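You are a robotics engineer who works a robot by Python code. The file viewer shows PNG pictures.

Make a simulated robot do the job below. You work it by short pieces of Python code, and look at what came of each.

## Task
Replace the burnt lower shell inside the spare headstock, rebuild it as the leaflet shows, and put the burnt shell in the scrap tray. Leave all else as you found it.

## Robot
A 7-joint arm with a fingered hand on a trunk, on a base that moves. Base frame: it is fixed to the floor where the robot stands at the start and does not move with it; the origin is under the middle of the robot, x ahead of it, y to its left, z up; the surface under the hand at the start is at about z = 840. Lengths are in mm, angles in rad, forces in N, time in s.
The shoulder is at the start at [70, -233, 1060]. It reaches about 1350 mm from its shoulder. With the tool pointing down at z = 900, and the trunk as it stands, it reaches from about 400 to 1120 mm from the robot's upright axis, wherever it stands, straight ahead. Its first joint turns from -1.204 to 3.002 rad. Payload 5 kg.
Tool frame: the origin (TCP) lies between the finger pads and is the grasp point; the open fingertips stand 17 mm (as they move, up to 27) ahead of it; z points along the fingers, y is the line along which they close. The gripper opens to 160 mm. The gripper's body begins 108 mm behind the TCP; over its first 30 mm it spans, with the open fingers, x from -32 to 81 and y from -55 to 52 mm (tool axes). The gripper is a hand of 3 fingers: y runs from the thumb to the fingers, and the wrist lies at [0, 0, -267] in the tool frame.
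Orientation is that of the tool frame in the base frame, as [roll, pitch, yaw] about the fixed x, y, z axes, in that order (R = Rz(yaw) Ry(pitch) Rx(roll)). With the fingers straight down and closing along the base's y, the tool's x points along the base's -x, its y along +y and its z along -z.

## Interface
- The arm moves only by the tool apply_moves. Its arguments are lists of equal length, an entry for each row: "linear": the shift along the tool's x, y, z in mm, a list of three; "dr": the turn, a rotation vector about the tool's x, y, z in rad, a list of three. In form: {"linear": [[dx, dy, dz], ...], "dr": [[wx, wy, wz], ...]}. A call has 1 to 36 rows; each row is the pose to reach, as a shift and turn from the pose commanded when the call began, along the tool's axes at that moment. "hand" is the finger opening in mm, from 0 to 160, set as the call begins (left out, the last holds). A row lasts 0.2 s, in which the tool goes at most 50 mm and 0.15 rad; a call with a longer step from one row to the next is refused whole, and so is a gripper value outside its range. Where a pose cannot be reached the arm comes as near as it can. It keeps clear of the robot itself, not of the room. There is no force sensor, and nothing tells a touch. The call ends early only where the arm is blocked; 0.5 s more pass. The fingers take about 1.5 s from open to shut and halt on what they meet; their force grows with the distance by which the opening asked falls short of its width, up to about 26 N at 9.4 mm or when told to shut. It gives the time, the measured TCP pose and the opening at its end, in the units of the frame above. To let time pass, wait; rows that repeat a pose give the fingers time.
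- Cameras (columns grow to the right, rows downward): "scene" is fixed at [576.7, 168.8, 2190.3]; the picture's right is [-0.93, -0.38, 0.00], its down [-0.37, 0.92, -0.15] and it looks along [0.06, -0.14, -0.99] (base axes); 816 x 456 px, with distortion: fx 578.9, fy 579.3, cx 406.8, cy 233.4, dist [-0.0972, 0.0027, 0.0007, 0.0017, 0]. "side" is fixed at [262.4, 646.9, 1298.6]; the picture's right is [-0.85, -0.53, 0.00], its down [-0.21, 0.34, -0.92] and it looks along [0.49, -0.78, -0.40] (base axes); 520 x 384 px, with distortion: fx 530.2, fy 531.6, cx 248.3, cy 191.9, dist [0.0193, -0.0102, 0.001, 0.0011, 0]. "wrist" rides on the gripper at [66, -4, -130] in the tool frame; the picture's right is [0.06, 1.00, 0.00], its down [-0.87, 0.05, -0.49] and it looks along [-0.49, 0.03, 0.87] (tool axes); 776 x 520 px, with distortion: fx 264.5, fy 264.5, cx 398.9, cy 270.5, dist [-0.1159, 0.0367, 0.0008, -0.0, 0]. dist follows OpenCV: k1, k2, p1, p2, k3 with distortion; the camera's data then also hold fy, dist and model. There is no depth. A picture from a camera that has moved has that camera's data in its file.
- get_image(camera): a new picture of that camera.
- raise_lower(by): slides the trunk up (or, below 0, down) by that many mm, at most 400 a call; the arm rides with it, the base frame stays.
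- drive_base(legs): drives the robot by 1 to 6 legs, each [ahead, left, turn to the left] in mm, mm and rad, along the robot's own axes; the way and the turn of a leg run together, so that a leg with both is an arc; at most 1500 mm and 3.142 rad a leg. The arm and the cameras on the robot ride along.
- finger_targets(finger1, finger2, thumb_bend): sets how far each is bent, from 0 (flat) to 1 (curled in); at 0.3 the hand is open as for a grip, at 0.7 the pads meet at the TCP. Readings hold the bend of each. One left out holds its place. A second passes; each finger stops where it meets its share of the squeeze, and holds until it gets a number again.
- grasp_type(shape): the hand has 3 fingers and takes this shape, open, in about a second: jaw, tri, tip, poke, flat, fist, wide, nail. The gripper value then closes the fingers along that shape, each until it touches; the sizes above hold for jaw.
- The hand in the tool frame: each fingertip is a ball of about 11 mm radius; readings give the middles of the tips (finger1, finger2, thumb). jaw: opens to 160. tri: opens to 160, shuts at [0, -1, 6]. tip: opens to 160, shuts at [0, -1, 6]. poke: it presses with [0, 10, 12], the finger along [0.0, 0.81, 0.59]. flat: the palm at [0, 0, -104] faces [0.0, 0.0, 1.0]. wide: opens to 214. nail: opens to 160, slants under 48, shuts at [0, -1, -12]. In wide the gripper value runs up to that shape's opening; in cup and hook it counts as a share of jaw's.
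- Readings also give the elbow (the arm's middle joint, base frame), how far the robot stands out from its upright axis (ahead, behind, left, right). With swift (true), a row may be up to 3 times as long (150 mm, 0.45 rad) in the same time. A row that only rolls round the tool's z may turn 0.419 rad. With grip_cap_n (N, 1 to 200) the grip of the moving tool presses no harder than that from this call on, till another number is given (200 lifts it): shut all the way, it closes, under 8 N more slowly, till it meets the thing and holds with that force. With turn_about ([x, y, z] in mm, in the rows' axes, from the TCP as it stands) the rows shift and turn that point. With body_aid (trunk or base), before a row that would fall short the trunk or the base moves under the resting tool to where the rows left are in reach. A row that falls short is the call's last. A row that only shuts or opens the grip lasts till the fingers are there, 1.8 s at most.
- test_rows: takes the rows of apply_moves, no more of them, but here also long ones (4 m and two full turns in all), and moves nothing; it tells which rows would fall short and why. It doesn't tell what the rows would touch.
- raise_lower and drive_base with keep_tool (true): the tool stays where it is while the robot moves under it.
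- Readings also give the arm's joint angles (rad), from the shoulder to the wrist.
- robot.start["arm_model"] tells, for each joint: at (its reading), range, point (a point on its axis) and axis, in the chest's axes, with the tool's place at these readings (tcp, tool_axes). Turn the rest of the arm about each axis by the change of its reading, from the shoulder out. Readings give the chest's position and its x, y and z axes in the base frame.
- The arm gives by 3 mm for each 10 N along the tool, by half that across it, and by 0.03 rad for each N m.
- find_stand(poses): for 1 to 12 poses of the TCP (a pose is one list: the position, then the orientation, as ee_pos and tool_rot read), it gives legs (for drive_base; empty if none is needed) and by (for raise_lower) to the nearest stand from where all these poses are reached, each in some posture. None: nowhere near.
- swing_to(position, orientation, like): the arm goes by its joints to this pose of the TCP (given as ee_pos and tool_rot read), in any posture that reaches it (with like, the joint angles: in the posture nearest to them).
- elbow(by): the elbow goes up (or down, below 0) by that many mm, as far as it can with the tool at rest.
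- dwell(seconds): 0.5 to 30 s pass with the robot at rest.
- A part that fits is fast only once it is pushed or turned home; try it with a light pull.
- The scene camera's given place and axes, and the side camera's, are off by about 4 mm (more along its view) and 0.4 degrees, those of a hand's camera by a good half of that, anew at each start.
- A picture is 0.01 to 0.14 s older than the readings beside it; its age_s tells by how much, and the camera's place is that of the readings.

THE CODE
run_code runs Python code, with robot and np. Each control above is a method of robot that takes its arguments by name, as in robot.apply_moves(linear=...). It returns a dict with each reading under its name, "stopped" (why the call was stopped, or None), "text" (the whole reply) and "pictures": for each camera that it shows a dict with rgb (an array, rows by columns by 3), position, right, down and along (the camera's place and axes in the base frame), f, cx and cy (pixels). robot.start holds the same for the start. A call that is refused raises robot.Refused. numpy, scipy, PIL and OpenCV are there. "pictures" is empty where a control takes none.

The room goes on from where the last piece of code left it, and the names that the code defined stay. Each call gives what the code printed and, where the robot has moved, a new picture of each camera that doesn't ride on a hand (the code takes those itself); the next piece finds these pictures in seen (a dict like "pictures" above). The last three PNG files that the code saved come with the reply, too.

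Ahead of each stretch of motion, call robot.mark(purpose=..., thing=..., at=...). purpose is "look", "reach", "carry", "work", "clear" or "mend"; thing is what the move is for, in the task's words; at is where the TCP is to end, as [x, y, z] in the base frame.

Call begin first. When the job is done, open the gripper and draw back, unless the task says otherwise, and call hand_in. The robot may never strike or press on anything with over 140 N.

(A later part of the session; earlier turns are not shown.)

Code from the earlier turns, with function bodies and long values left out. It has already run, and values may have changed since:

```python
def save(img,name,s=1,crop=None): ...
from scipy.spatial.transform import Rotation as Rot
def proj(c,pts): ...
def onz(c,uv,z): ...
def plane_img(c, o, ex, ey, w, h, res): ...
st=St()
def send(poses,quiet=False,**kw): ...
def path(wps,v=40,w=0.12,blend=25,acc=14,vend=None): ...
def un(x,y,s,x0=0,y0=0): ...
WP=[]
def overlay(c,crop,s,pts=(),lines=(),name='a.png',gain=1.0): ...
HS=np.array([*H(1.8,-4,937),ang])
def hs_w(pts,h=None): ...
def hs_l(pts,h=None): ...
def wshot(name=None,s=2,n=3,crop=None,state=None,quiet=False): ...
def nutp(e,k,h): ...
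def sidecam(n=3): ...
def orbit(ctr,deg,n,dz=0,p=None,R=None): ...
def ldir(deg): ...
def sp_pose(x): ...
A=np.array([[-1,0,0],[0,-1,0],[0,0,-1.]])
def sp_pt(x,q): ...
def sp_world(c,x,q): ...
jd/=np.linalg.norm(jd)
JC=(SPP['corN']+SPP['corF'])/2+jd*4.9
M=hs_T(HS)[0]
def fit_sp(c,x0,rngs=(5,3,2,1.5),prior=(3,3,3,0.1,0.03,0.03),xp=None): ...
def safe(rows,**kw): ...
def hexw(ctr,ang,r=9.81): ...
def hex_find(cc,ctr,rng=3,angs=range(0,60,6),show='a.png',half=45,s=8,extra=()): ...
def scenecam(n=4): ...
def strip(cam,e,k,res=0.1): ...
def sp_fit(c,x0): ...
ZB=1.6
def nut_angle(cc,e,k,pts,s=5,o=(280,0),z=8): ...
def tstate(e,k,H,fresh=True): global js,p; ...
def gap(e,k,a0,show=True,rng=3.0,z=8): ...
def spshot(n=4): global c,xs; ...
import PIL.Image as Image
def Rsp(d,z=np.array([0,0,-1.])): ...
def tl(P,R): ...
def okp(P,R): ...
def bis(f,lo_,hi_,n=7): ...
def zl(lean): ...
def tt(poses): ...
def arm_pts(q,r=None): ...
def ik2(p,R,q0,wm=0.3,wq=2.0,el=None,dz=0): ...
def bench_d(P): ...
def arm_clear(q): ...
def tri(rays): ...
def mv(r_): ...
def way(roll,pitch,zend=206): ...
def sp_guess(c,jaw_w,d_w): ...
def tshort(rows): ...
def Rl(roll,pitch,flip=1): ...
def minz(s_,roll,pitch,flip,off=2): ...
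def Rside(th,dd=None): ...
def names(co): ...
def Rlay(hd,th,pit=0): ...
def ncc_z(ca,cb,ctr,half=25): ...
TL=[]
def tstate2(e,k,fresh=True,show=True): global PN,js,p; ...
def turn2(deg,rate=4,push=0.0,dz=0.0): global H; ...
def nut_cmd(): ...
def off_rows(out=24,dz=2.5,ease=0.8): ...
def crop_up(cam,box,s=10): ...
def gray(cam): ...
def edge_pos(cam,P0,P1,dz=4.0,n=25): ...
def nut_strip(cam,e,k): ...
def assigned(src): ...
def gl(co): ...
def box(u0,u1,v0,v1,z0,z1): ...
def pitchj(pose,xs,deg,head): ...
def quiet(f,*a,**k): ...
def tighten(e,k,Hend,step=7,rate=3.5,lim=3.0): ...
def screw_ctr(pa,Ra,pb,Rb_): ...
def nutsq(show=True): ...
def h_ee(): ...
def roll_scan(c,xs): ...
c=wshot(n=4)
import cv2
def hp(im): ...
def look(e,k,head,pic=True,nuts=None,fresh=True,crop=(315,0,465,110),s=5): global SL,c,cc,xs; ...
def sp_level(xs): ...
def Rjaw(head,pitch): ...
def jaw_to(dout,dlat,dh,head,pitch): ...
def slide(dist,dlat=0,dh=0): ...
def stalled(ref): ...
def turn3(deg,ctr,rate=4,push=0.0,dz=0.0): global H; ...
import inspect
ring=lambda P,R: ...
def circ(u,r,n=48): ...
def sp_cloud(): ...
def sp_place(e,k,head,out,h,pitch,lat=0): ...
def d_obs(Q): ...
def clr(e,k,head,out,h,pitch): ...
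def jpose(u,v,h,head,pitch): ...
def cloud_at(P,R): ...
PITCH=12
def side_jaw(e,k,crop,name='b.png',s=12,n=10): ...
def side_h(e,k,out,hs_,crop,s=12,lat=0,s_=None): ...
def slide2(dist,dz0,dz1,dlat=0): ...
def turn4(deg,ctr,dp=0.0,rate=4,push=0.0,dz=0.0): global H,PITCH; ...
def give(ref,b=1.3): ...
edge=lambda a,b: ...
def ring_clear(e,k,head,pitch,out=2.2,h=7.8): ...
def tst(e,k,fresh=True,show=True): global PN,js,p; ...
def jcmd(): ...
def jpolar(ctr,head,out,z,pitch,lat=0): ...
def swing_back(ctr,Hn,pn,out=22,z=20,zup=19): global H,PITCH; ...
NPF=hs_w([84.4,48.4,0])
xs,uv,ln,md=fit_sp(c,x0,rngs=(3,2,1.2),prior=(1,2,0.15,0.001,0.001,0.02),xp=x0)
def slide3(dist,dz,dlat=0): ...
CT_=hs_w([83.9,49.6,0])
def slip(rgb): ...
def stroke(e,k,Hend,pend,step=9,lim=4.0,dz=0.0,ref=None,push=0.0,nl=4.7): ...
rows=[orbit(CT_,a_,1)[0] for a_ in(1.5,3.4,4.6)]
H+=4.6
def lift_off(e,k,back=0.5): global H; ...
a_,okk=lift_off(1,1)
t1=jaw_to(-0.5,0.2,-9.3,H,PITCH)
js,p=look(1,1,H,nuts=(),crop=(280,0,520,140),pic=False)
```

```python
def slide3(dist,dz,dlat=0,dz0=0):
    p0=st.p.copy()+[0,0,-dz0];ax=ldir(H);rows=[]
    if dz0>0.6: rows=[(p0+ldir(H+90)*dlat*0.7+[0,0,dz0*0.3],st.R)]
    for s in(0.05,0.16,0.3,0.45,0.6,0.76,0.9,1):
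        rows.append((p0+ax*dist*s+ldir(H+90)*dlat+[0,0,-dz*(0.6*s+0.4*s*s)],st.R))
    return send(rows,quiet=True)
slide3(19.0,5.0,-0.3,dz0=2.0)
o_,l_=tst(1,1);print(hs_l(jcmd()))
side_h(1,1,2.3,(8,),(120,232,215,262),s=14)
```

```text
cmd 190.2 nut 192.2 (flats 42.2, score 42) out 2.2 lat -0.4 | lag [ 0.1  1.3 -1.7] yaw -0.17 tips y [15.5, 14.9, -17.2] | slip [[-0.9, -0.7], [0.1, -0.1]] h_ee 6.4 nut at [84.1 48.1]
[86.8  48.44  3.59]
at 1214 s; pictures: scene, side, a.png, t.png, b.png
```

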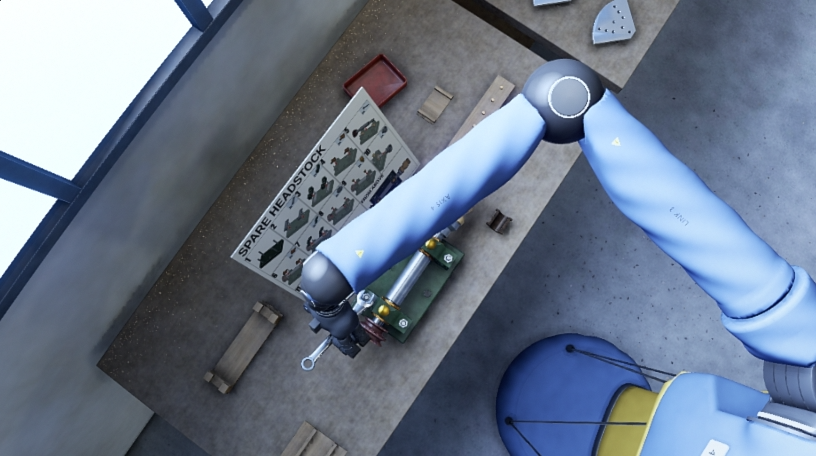

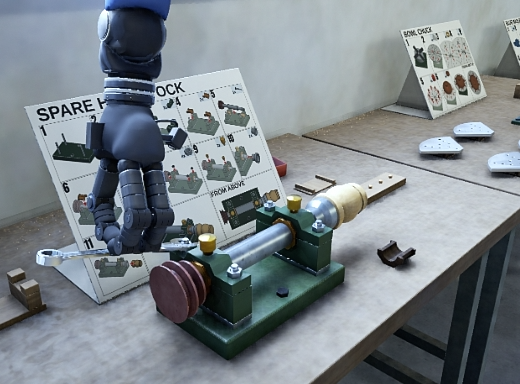

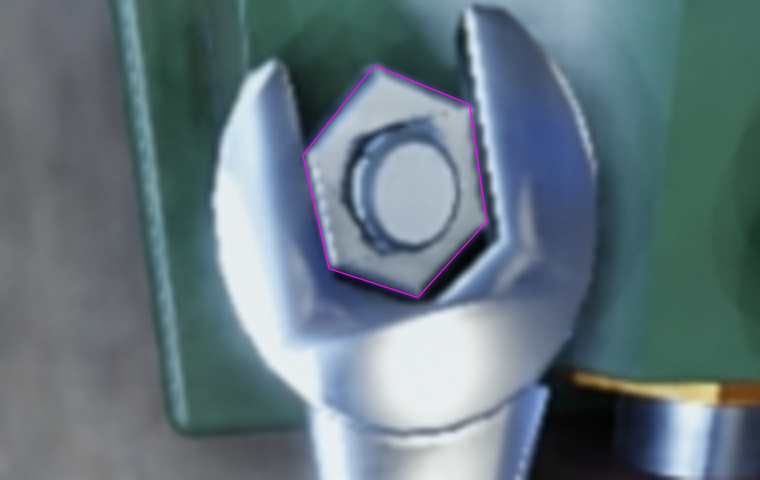

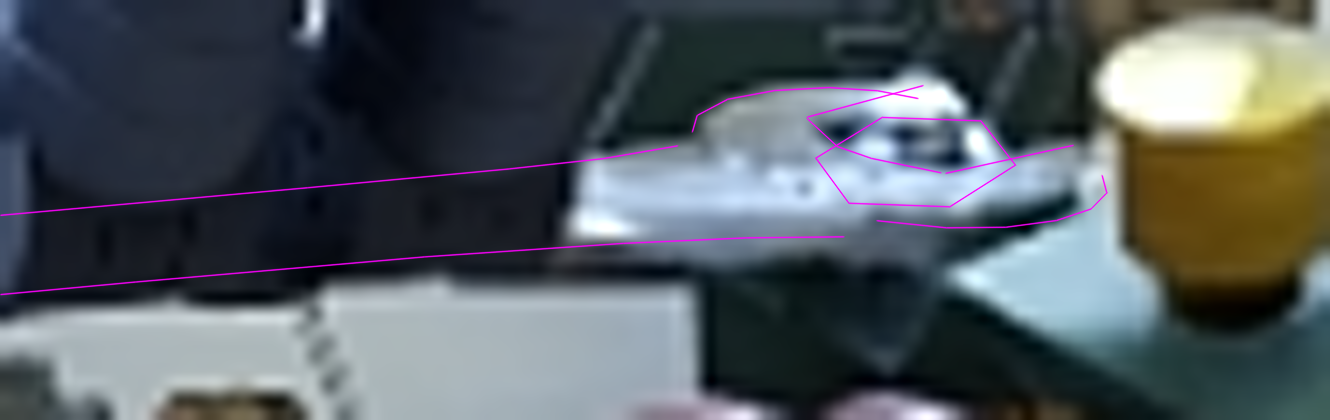

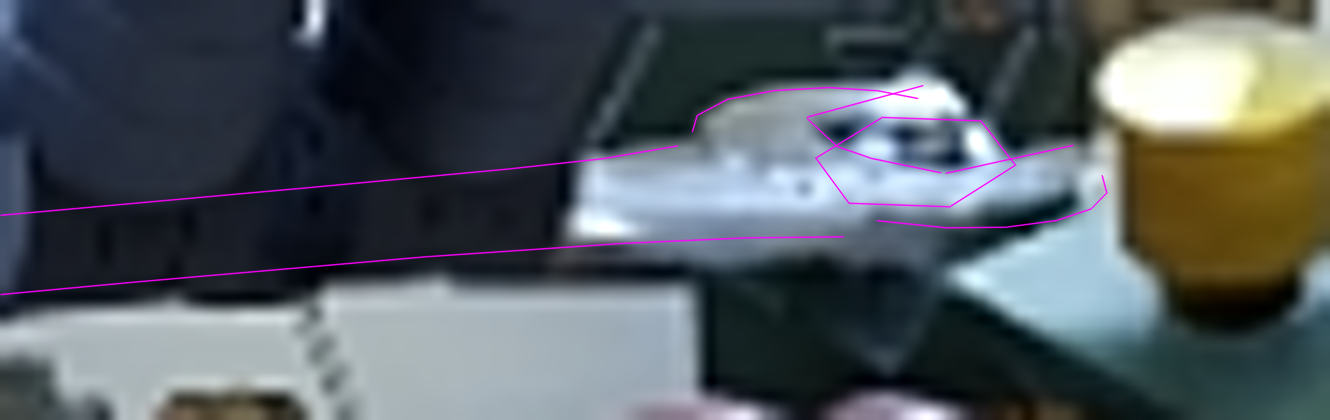

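```python
def nutpx():
    t=TL[-1];pj=sp_world(c,xs,JC)+[0,0,ZB];ck=dict(c);ck['position']=c['position']+[0,0,HS[2]+7.5-pj[2]];return proj(ck,[t['P']])[0]
def to_stop(e,k,Hend,pend,step=5.5,dz=0.0,ref=None,px0=None,nl=6.5,pl=6.0):
    H0,P0=H,PITCH;ref=ref or TL[-1];px0=nutpx()[0] if px0 is None else px0
    n=int(np.ceil((H-Hend)/step-1e-6))
    for i in range(n):
        turn4((Hend-H0)/n,CT_,(pend-P0)/n,dz=dz/n,rate=3.5);o_,l_=tst(e,k);gv=give(ref);t=TL[-1];dx=px0-nutpx()[0]
        print('     give %.1f  nut-H %.1f  head shift %.1f px'%(gv,t['nut']-t['H'],dx))
        if gv>5.5 or t['nut']-t['H']>nl or dx>pl or st.last['stopped']: return False
    return True
ref=TL[-1];px0=nutpx()[0];print(px0)
robot.mark(purpose='work',thing='tighten the far pulley-side cap nut',at=orbit(CT_,-45,1)[0][0].tolist())
ok=to_stop(1,1,146,16,ref=ref,px0=px0);print(ok)
```

```text
398.8227464711976
  cmd 185.3 nut 188.8 (flats 38.8, score 45) out 2.6 lat -0.3 | lag [-2.5  3.6 -0.3] yaw 0.27 tips y [15.5, 14.9, -16.8] | slip [[-1.8, -0.8], [0.9, -0.0]] h_ee 6.6 nut at [87.  47.7]
     give 2.3  nut-H 3.5  head shift 2.6 px
  cmd 180.4 nut 183.2 (flats 33.2, score 46) out 3.5 lat -2.3 | lag [-1.6  3.1 -0.3] yaw 0.33 tips y [15.5, 14.9, -16.8] | slip ['?', [1.2, -0.1]] h_ee 6.6 nut at [86.  48.3]
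     give 1.8  nut-H 2.8  head shift 2.5 px
  cmd 175.5 nut 179.1 (flats 29.1, score 46) out 3.6 lat -2.5 | lag [0.4 4.5 0.2] yaw 0.67 tips y [15.5, 15.8, -16.8] | slip ['?', [1.4, -0.1]] h_ee 6.4 nut at [84.6 47.5]
     give 3.6  nut-H 3.6  head shift 3.3 px
  cmd 170.6 nut 174.7 (flats 24.7, score 47) out 3.6 lat -1.9 | lag [-0.8  3.5 -0.4] yaw 0.46 tips y [15.5, 15.8, -16.8] | slip ['?', [1.4, -0.1]] h_ee 5.7 nut at [85.3 48.2]
     give 2.6  nut-H 4.1  head shift 2.7 px
  cmd 165.7 nut 171.0 (flats 21.0, score 45) out 3.6 lat -2.7 | lag [-0.5  4.3 -1.3] yaw 0.44 tips y [15.5, 15.8, -16.8] | slip ['?', '?'] h_ee 6.8 nut at [85.2 48.1]
     give 3.5  nut-H 5.3  head shift 3.9 px
  cmd 160.7 nut 165.7 (flats 15.7, score 48) out 3.7 lat -2.4 | lag [-0.1  5.3 -0.3] yaw 0.65 tips y [15.5, 15.8, -16.8] | slip ['?', '?'] h_ee 6.1 nut at [85.6 47.4]
     give 4.4  nut-H 5.0  head shift 3.7 px
  cmd 155.8 nut 161.3 (flats 11.3, score 31) out 2.3 lat -2.4 | lag [-0.9  5.7 -1.5] yaw 0.77 tips y [15.5, 15.8, -16.8] | slip ['?', '?'] h_ee 6.2 nut at [87.6 48.3]
     give 4.9  nut-H 5.5  head shift 2.8 px
  cmd 150.9 nut 156.2 (flats 6.2, score 47) out 3.9 lat -3.4 | lag [ 0.3  5.  -1.6] yaw 0.42 tips y [15.5, 15.8, -16.8] | slip [[-3.2, -1.1], '?'] h_ee 6.4 nut at [84.7 48. ]
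     give 4.1  nut-H 5.3  head shift 5.8 px
  cmd 146.0 nut 152.4 (flats 2.4, score 30) out 1.8 lat -2.3 | lag [-0.1  4.4  0.6] yaw 0.62 tips y [15.5, 15.8, -16.6] | slip [[-2.9, -1.2], '?'] h_ee 5.7 nut at [87.2 49. ]
     give 3.5  nut-H 6.4  head shift 2.0 px
True
at 1240 s; pictures: scene, side, a.png
```

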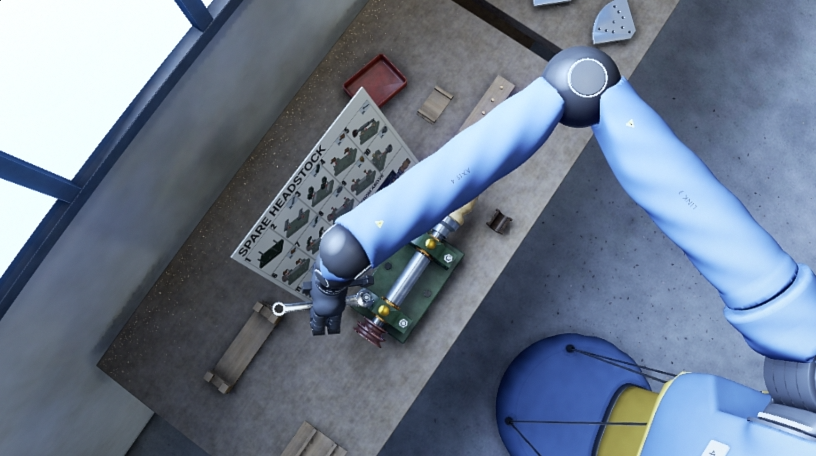

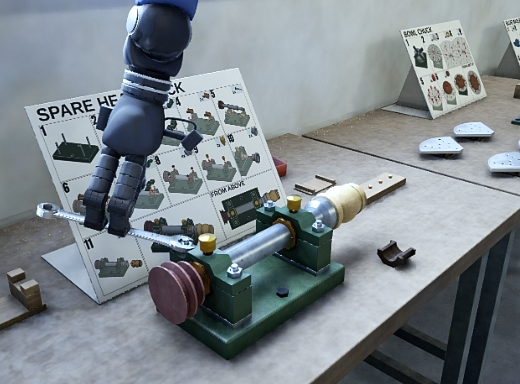

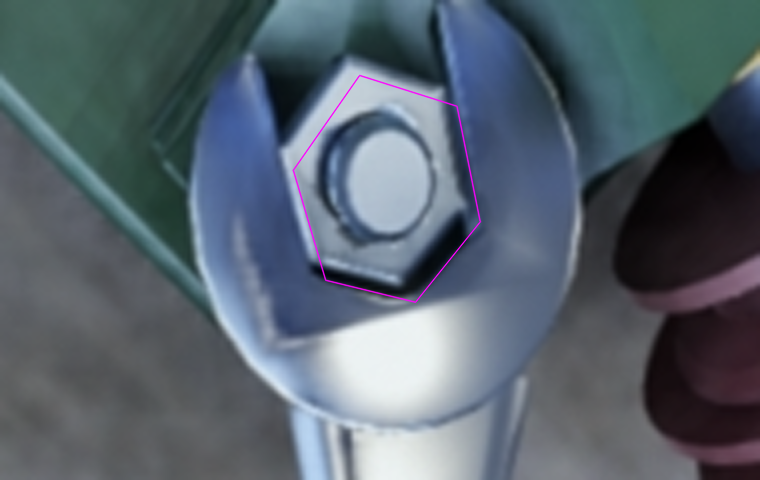

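```python
def tst(e,k,fresh=True,show=True):
    global js,p,PN
    (js,p),txt=quiet(look,e,k,H,nuts=(),fresh=fresh,pic=False)
    pj=sp_world(c,xs,JC)+[0,0,ZB]
    ck=dict(c);sh=np.array([0,0,HS[2]+7.5-pj[2]]);ck['position']=c['position']+sh;ck['tcp']=c['tcp']+sh
    for q_ in('gm','gx','gy','polys'): ck.pop(q_,None)
    p0=pj+sh+ldir(H)*2.8+ldir(H+90)*1.2;p0[2]=HS[2]+8
    P,a,s_=hex_find(ck,p0,rng=3,show=None,angs=[(H-30+d_)%60 for d_ in(-4,0,4,8,12)]);PN=P
    rot=np.degrees(Rot.from_matrix(c['R']@st.R.T).as_rotvec()[2])
    dj=pj-P;out=-dj@ldir(H);lat=dj@ldir(H+90);hn=H+((a+30-H+30)%60-30);err=st.R.T@(c['tcp']-st.p)
    TL.append(dict(e=e,k=k,H=H,nut=hn,jaw=H+js[3],xs=xs.copy(),tips=st.last['fingertips'],rot=rot,err=err,t=st.last['t'],P=P,px=proj(ck,[P])[0]))
    print('  cmd %.1f nut %.1f (flats %.1f, score %.0f) out %.1f lat %.1f | lag'%(H,hn,a,s_,out,lat),np.round(err,1),'yaw %.2f'%rot,'tips y',[t[1] for t in st.last['fingertips']],'| slip',[s_[:2] if s_[2]>.4 else '?' for s_ in np.array(SL).tolist()],'h_ee %.1f'%h_ee(),'px',np.round(TL[-1]['px'],1))
    if show: overlay(ck,(300,0,490,120),4,lines=[proj(ck,hexw(P,a+30))],name='a.png',gain=0.8)
    return out,lat
def nutpx(): return TL[-1]['px']
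TL.pop();tst(1,1,fresh=False)
ok=to_stop(1,1,132,18,step=4.7,dz=0.4,ref=ref,px0=px0,nl=8.5,pl=9.5);print(ok)
save(np.concatenate([WP[i]['rgb'][0:400,340:470] for i in (len(WP)-13,len(WP)-4,len(WP)-3,len(WP)-2,len(WP)-1)],1),'b.png',2.5)
```

```text
cmd 146.0 nut 151.5 (flats 1.5, score 47) out 3.5 lat -3.5 | lag [-0.1  4.4  0.6] yaw 0.62 tips y [15.5, 15.8, -16.6] | slip [[-2.9, -1.2], '?'] h_ee 5.7 px [393.1  44.4]
  cmd 141.3 nut 147.2 (flats 57.2, score 46) out 3.7 lat -4.3 | lag [0.  5.  0.1] yaw 0.55 tips y [15.5, 15.8, -16.3] | slip [[-4.0, -1.4], '?'] h_ee 6.1 px [391.  44.]
     give 4.2  nut-H 5.8  head shift 7.8 px
  cmd 136.7 nut 141.2 (flats 51.2, score 44) out 3.5 lat -4.8 | lag [ 0.2  5.8 -1.4] yaw 0.65 tips y [15.5, 15.8, -16.1] | slip [[-4.2, -1.7], '?'] h_ee 8.7 px [390.2  44.6]
     give 5.0  nut-H 4.6  head shift 8.6 px
  cmd 132.0 nut 139.3 (flats 49.3, score 32) out 3.5 lat -5.6 | lag [ 0.3  9.8 -1.3] yaw 0.77 tips y [15.5, 17.2, -16.1] | slip ['?', '?'] h_ee 7.1 px [387.7  47.5]
     give 9.7  nut-H 7.3  head shift 11.1 px
False
at 1249 s; pictures: scene, side, a.png, b.png
```

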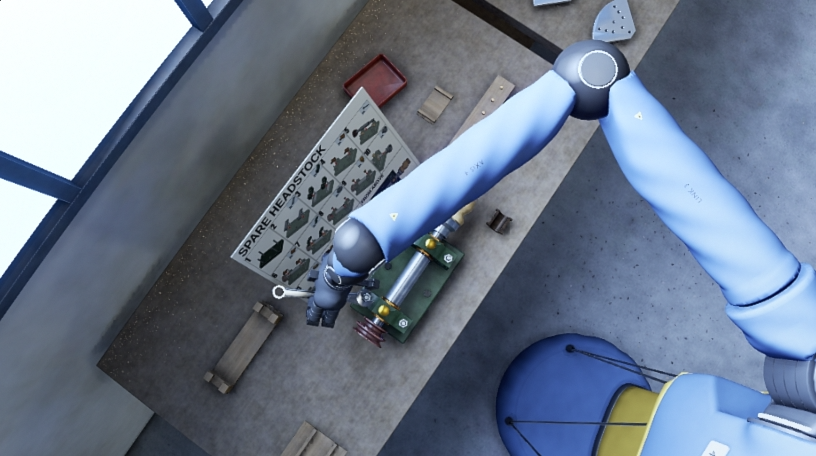

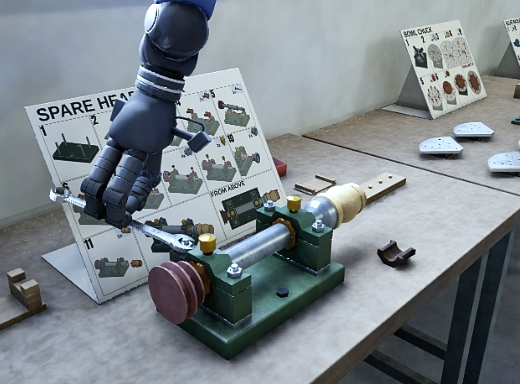

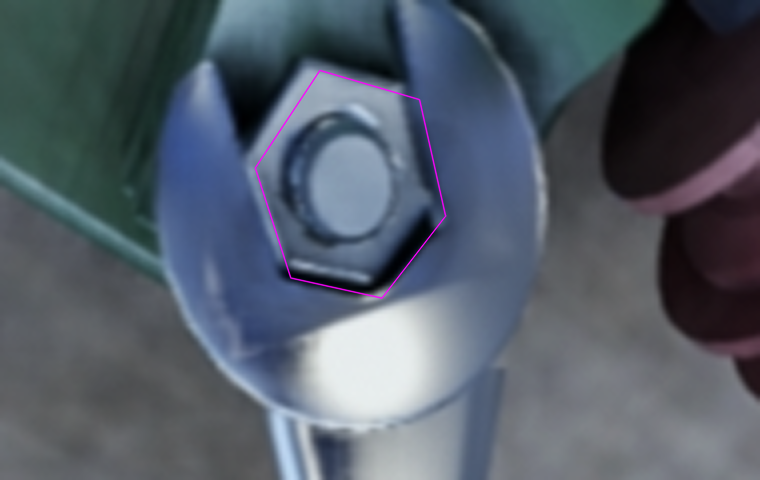

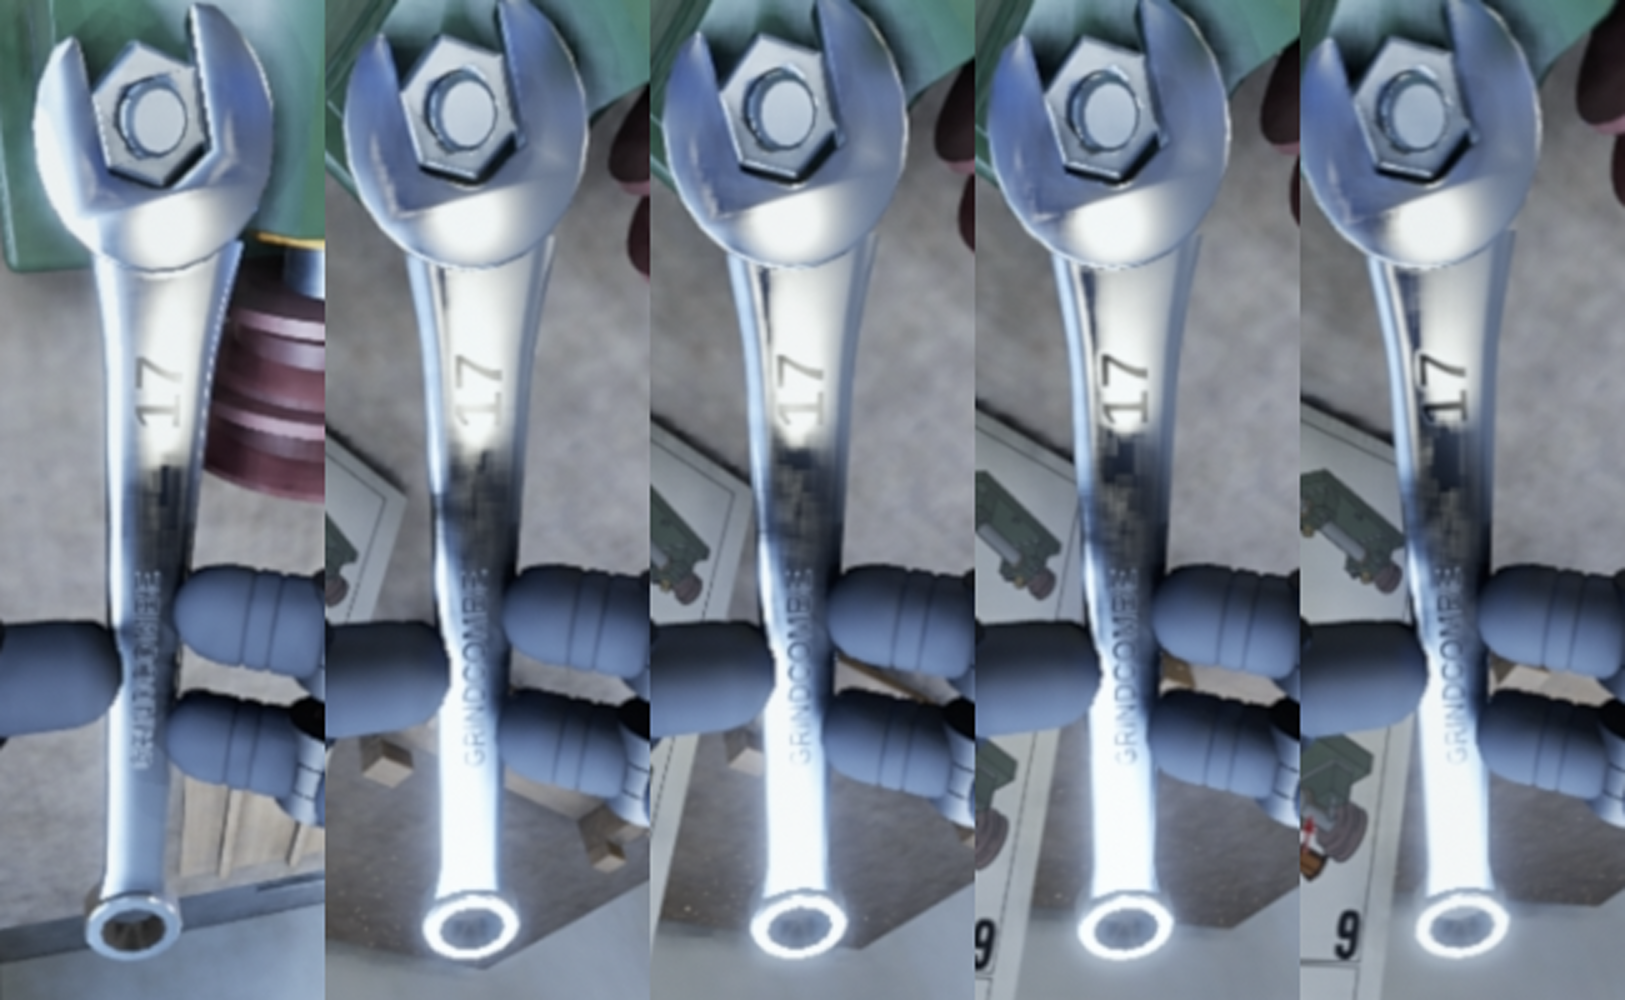

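```python
rows=[orbit(CT_,a_,1)[0] for a_ in(2,4.8,6.6)]
robot.mark(purpose='clear',thing='spanner off the far pulley-side cap nut',at=rows[-1][0].tolist())
r=safe(rows,quiet=True);H+=6.6
o_,l_=tst(1,1)
x0=xs.copy();x_,uv,ln,md=fit_sp(c,x0,rngs=(4,3,2,1.2),prior=(1.5,3,0.15,0.001,0.001,0.03),xp=x0);print(x_[:3],np.degrees(x_[3:]),md)
overlay(c,(320,0,490,400),2,lines=ln,name='b.png')
```

```text
cmd 138.6 nut 139.9 (flats 49.9, score 45) out 2.7 lat -1.2 | lag [-1.   1.7 -2.2] yaw -0.54 tips y [15.5, 16.1, -16.1] | slip [[-0.2, -2.1], '?'] h_ee 6.9 px [397.9  44.3]
[97.78 -5.98  1.42] [ 9.5  -0.03 -2.67] 0.2892946994999276
at 1250 s; pictures: scene, side, a.png, b.png
```

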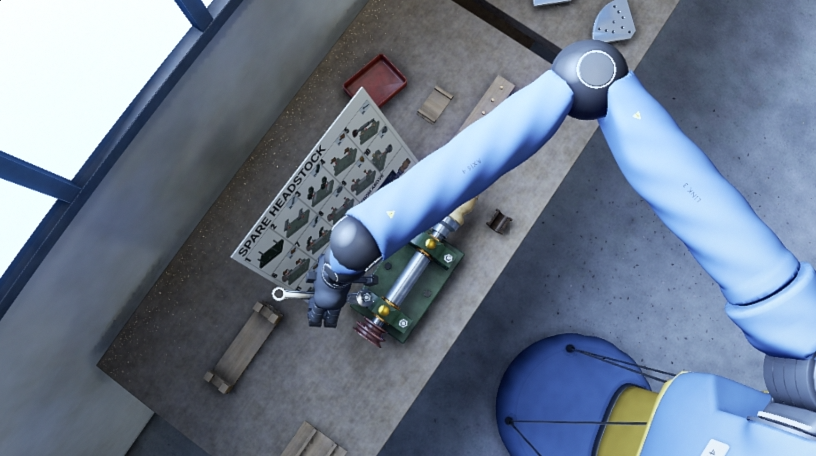

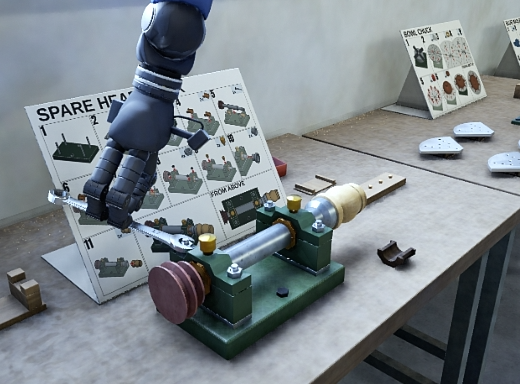

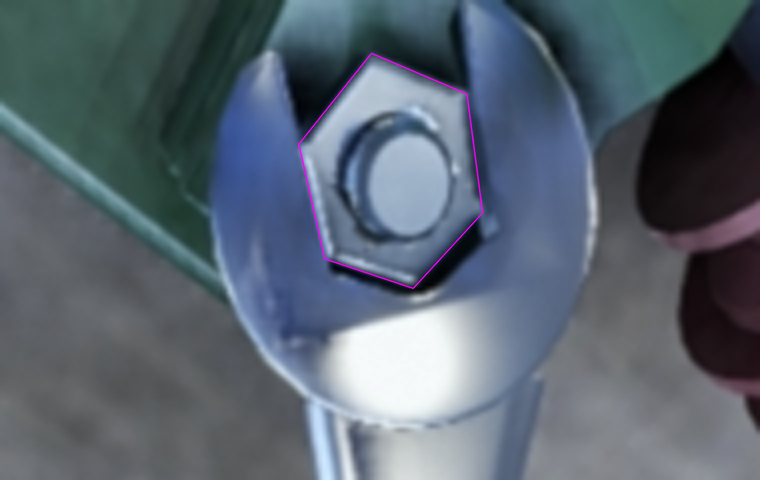

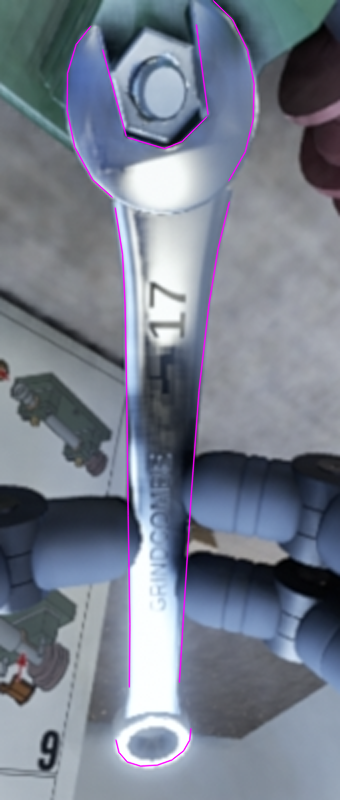

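```python
XS0=x_.copy();xs=x_.copy();REF=c['rgb'].copy();H=H+0.9   # the spanner has yawed a little in the grip
dv=st.R@sp_pose(xs)[0]@A@jd;H=float(np.degrees(np.arctan2(dv[1],dv[0])-HS[3])%360);print('jaw heading',H)
a_,okk=lift_off(1,1,back=0.0)
if okk:
    Hn=167.0
    NCF=hs_w([-85.4,48.4,0]);up=jpolar(NCF,Hn,21,36,13)
    rows=path([(st.p+[0,0,22]-ldir(H)*2,st.R,12),(*jpose(20,56,37,152,16),26),(up[0],up[1],22)],v=26,acc=6,blend=14,w=0.09)
    for P,R2 in rows:
        d_=d_obs(cloud_at(P,R2));print(np.round(hs_l(P+R2@sp_pt(xs,JC))).astype(int).tolist(),round(d_['studPf']),round(d_['oil']),round(d_['leaf']),end=' | ')
    robot.mark(purpose='carry',thing='spanner to the far chuck-side cap nut',at=up[0].tolist())
    r=safe(rows);H=Hn;E0,K0=-1,1;PITCH=13
    js,p=look(-1,1,H,nuts=(),crop=(280,0,520,140),pic=False)
    print('ee z',st.last['ee_pos'][2]-HS[2],h_ee())
    g=gap(-1,1,17)
    s_=sidecam(12);side_h(-1,1,21,(40,),(150,160,310,225),s=8,s_=s_)
```

```text
jaw heading 139.07357423041913
lifted: flats 50.5 score 47 [85.32 48.31  8.  ] xs [97.9 -6.5  1.4] slip [[-1.1, -0.5, 0.8], [-0.9, -0.1, 0.67]] [[14.9, 15.5, -10.2], [-15.4, 15.6, -11.3], [-0.3, -16.5, -11.4]] h_ee 9.3
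[87, 52, 14] 3 21 20 | [86, 53, 23] 4 22 24 | [81, 53, 30] 7 22 27 | [65, 54, 33] 12 26 31 | [42, 55, 35] 19 38 37 | [18, 55, 37] 34 56 44 | [-7, 55, 37] 46 69 52 | [-31, 54, 36] 55 47 60 | [-48, 53, 36] 59 34 66 | [-60, 53, 36] 60 28 70 | [-65, 53, 36] 60 26 72 | t 1255.2 pos [701.1  87.1 997.2] H [ 22.22  91.05 997.2 ] err [-1.91  1.45  2.71] rot err [ 0.9 -0.9 -1.9] open 0.0 stop None
   tips [[15.1, 2.8, -14.1], [-15.1, 3.5, -13.0], [-0.1, -7.7, -13.9]] q [1.73, 0.7, -1.838, 1.693, -1.145, 0.25, 0.192]
spanner in hand [97.77 -6.14  1.42] [ 9.5  -0.03 -2.69] 0.39 73 slip px [(np.float64(1.9), np.int64(-22), 0.0), (np.float64(1.7), np.float64(-19.0), 0.0)]
  fit: tcp shift [ 0.06  0.7  -1.43] rot [-2.03 -0.81  2.09] n 151 md 0.22
jaw: out, lateral, height, angle [21.92 -1.85 40.24 -0.05]
ee z 62.15407680614828 40.29146981708866
  nut flats 10.5 (score 25, off [ 0.9 -1.9]) -> jaw heading wanted 160.5; out, lat, h, angle [21.14 -3.07 41.57  6.32] ee z 62.2
at 1257 s; pictures: scene, side, a.png, t.png, b.png
```

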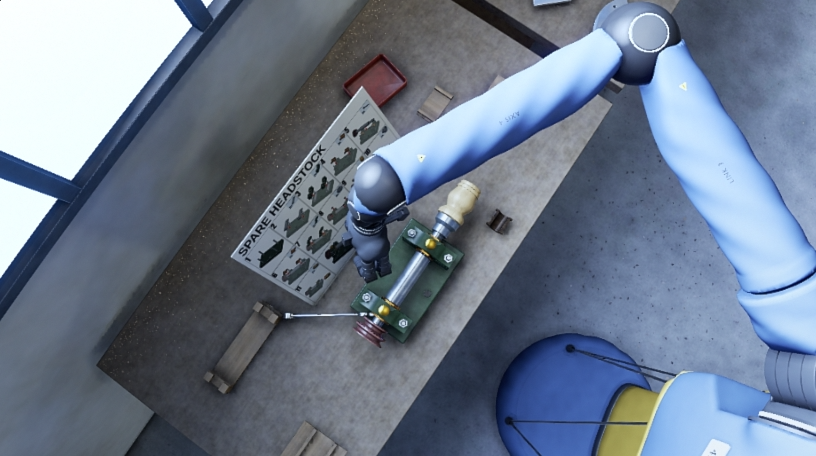

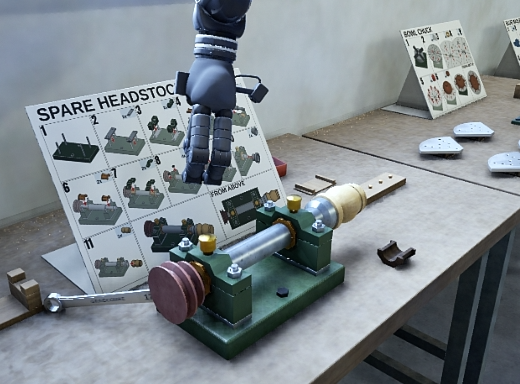

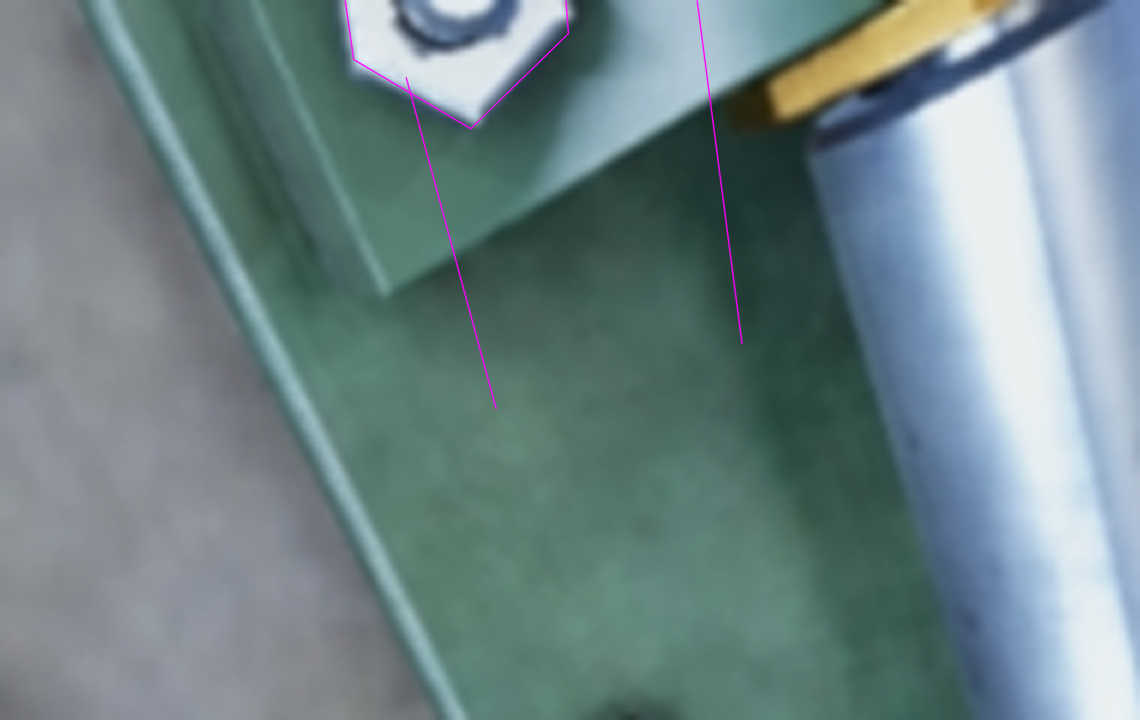

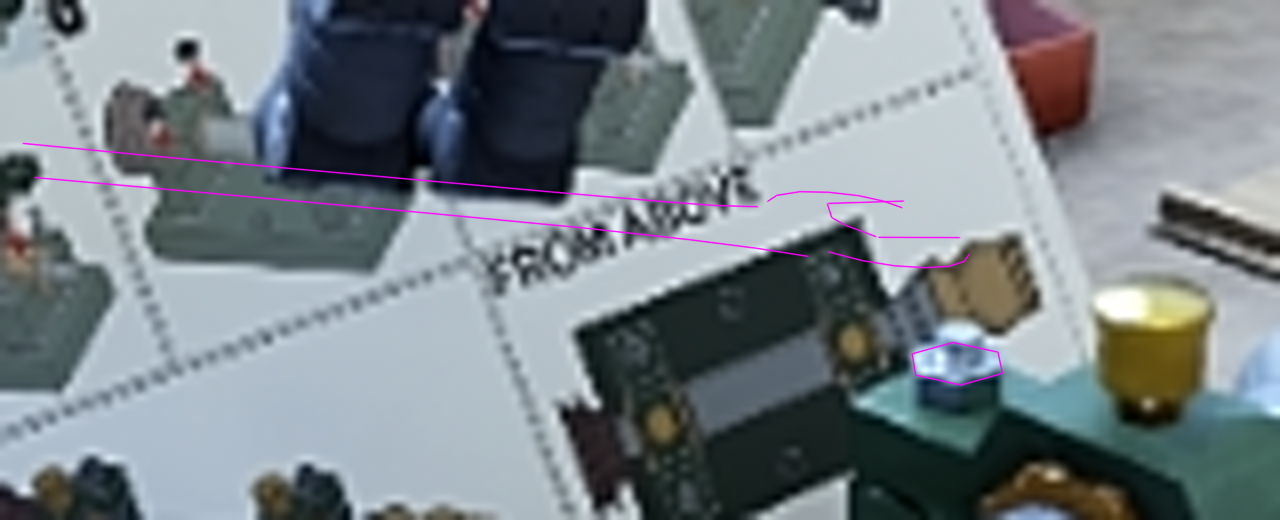

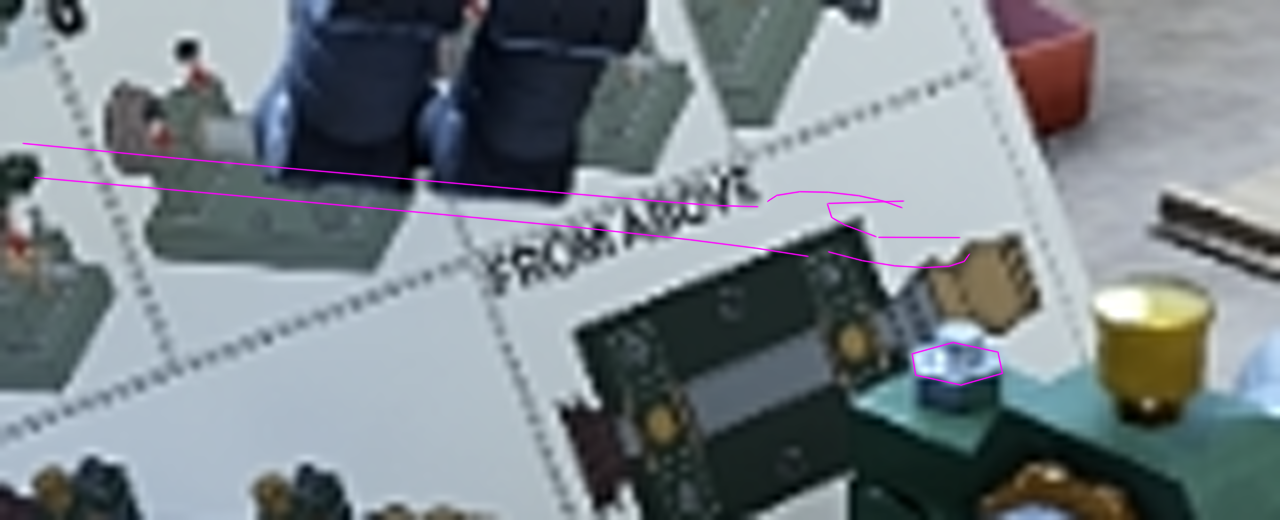

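```python
sc2=scenecam(14);s_=sidecam(14)
save(sc2['rgb'],'a.png',9,(245,275,405,360))
save(s_['rgb'],'b.png',7,(0,240,230,350))
c=wshot('c.png',2,n=4)
```

```text
pic 415 tcp local [21.12 94.27 63.46] off cmd [ 1.5  -2.51  4.01] rot [-0.1 -0.8 -3.3]
at 1262 s; pictures: a.png, b.png, c.png
```

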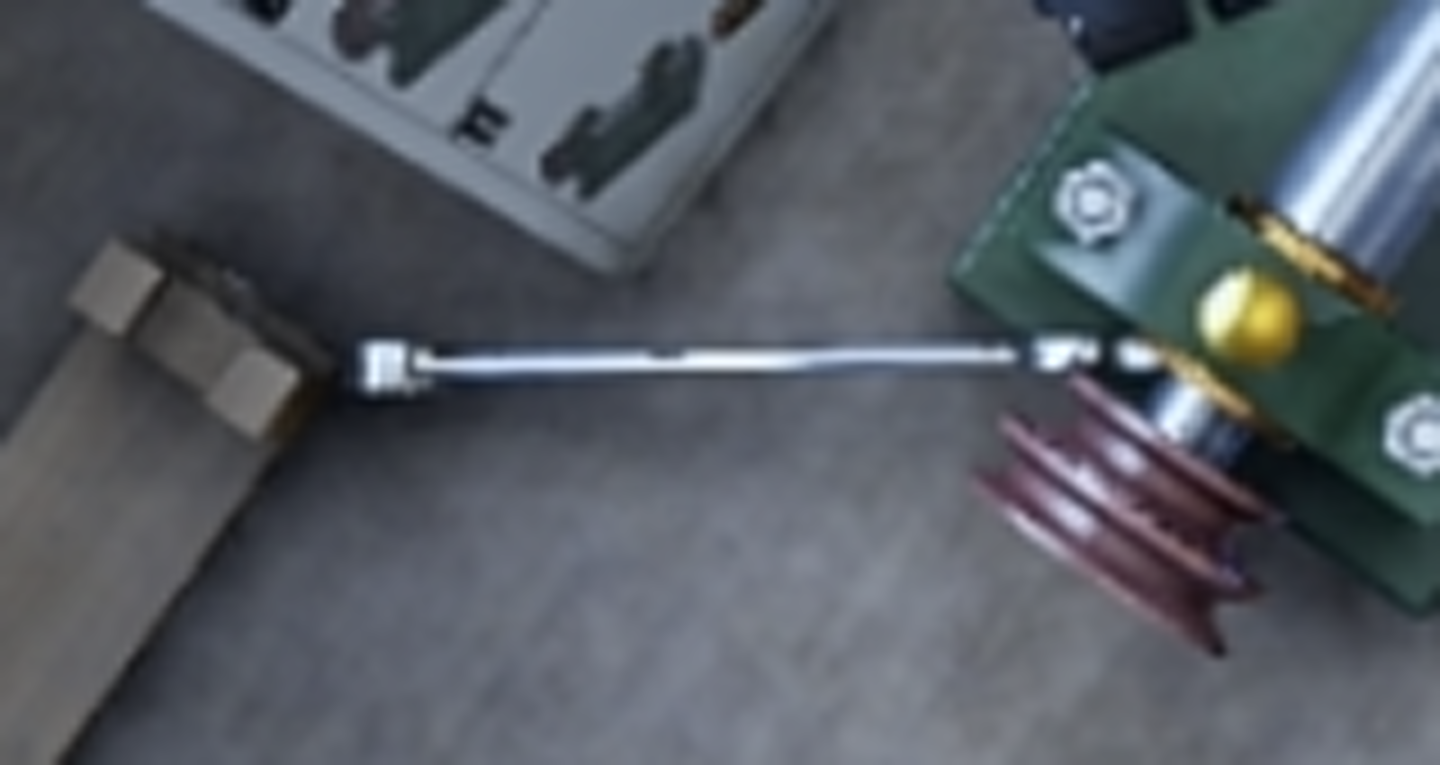

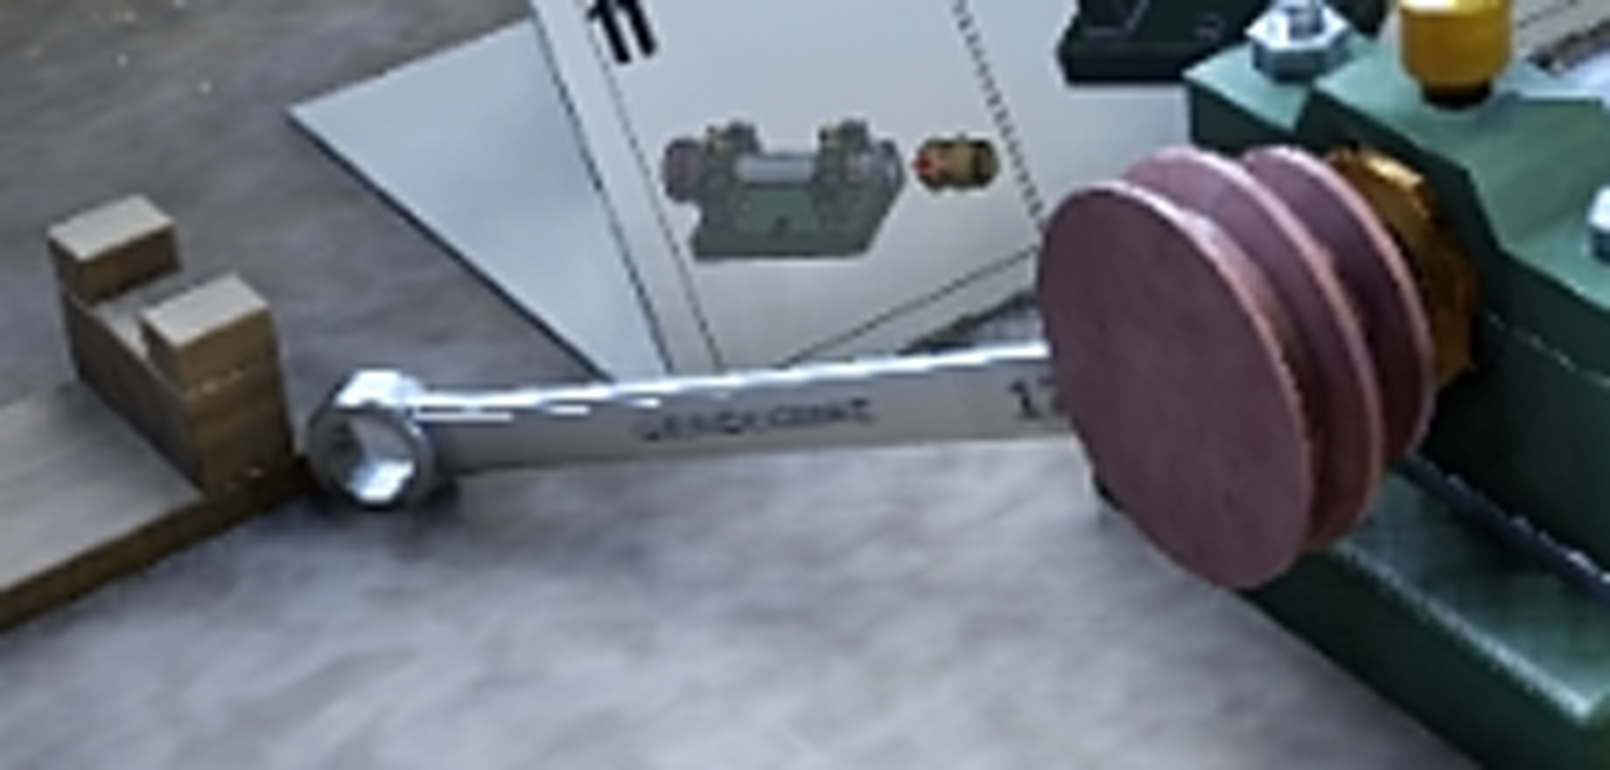

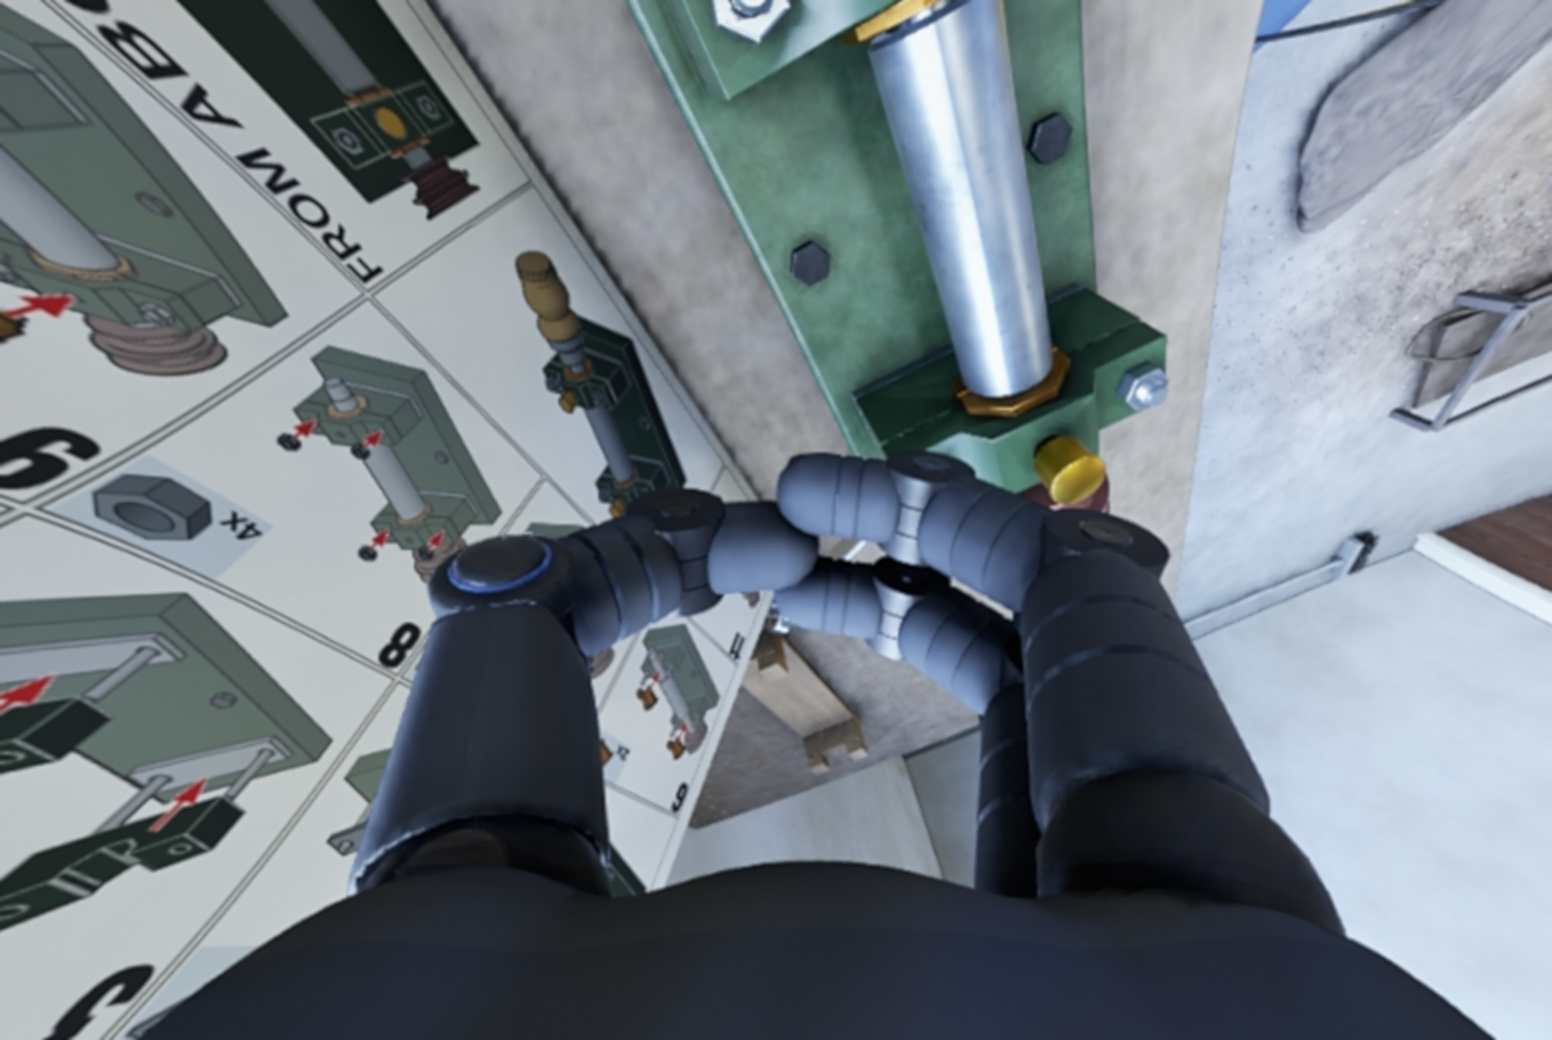

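```python
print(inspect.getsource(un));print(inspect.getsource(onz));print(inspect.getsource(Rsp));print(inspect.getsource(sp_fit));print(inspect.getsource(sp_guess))
def ray(cam,uv):
    a,b=onz(cam,uv,800),onz(cam,uv,900);d=a-b;return b,d/np.linalg.norm(d)
def tri2(obs):
    A_=np.zeros((3,3));b_=np.zeros(3)
    for cam,uv in obs:
        p_,d_=ray(cam,uv);Pm=np.eye(3)-np.outer(d_,d_);A_+=Pm;b_+=Pm@p_
    X=np.linalg.solve(A_,b_);return X,[np.round(proj(cam,[X])[0]-uv,2) for cam,uv in obs]
Xr,res=tri2([(sc2,un(385,366,9,245,275)),(s_,un(378,378,7,0,240))]);print('ring top',hs_l(Xr),res)
for px in((430,362),(700,361),(1010,353),(1060,351),(1150,353)):
    print(px,[np.round(hs_l(onz(sc2,un(*px,9,245,275),HS[2]+z_)),1) for z_ in(-70,-55,-30)])
top=plane_img(sc2,hs_w([60,300,-94.5]),M[:,0],-M[:,1],440,500,0.5).astype(np.uint8)
im=top.copy()
for u in range(100,500,50): cv2.line(im,(int((u-60)*2),0),(int((u-60)*2),1000),(255,255,0),1);cv2.putText(im,str(u),(int((u-60)*2)+2,14),0,0.5,(255,255,0),1)
for v in range(-150,300,50): cv2.line(im,(0,int((300-v)*2)),(880,int((300-v)*2)),(255,255,0),1);cv2.putText(im,str(v),(2,int((300-v)*2)-2),0,0.5,(255,255,0),1)
Image.fromarray(im).save('a.png')
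```

```text
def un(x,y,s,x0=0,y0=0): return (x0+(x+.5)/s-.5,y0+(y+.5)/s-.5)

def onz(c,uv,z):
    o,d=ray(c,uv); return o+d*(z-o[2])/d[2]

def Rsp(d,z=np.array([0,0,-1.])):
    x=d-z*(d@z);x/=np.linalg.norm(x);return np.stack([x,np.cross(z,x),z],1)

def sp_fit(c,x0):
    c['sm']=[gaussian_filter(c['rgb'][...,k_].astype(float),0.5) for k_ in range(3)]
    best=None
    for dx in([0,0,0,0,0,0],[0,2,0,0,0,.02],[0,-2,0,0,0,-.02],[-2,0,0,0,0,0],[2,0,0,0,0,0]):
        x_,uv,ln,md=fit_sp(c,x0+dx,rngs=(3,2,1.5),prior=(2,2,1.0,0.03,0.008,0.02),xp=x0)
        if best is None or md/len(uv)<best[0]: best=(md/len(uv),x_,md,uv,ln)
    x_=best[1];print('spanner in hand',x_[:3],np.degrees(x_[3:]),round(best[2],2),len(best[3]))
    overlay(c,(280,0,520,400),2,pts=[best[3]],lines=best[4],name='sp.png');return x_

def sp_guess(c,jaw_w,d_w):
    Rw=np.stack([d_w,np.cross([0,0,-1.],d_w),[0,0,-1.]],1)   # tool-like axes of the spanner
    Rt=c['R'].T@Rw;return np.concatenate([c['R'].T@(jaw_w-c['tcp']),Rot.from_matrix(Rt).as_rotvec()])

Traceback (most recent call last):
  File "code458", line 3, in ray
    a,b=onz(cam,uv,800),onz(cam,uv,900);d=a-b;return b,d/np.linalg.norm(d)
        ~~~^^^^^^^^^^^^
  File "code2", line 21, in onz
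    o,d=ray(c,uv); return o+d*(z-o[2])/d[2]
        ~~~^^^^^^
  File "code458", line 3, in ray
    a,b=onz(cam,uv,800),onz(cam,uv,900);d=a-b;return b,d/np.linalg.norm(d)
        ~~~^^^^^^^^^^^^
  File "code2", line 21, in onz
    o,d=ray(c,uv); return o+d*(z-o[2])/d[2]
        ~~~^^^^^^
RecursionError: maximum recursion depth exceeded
at 1262 s; pictures: none, as the robot has not moved
```

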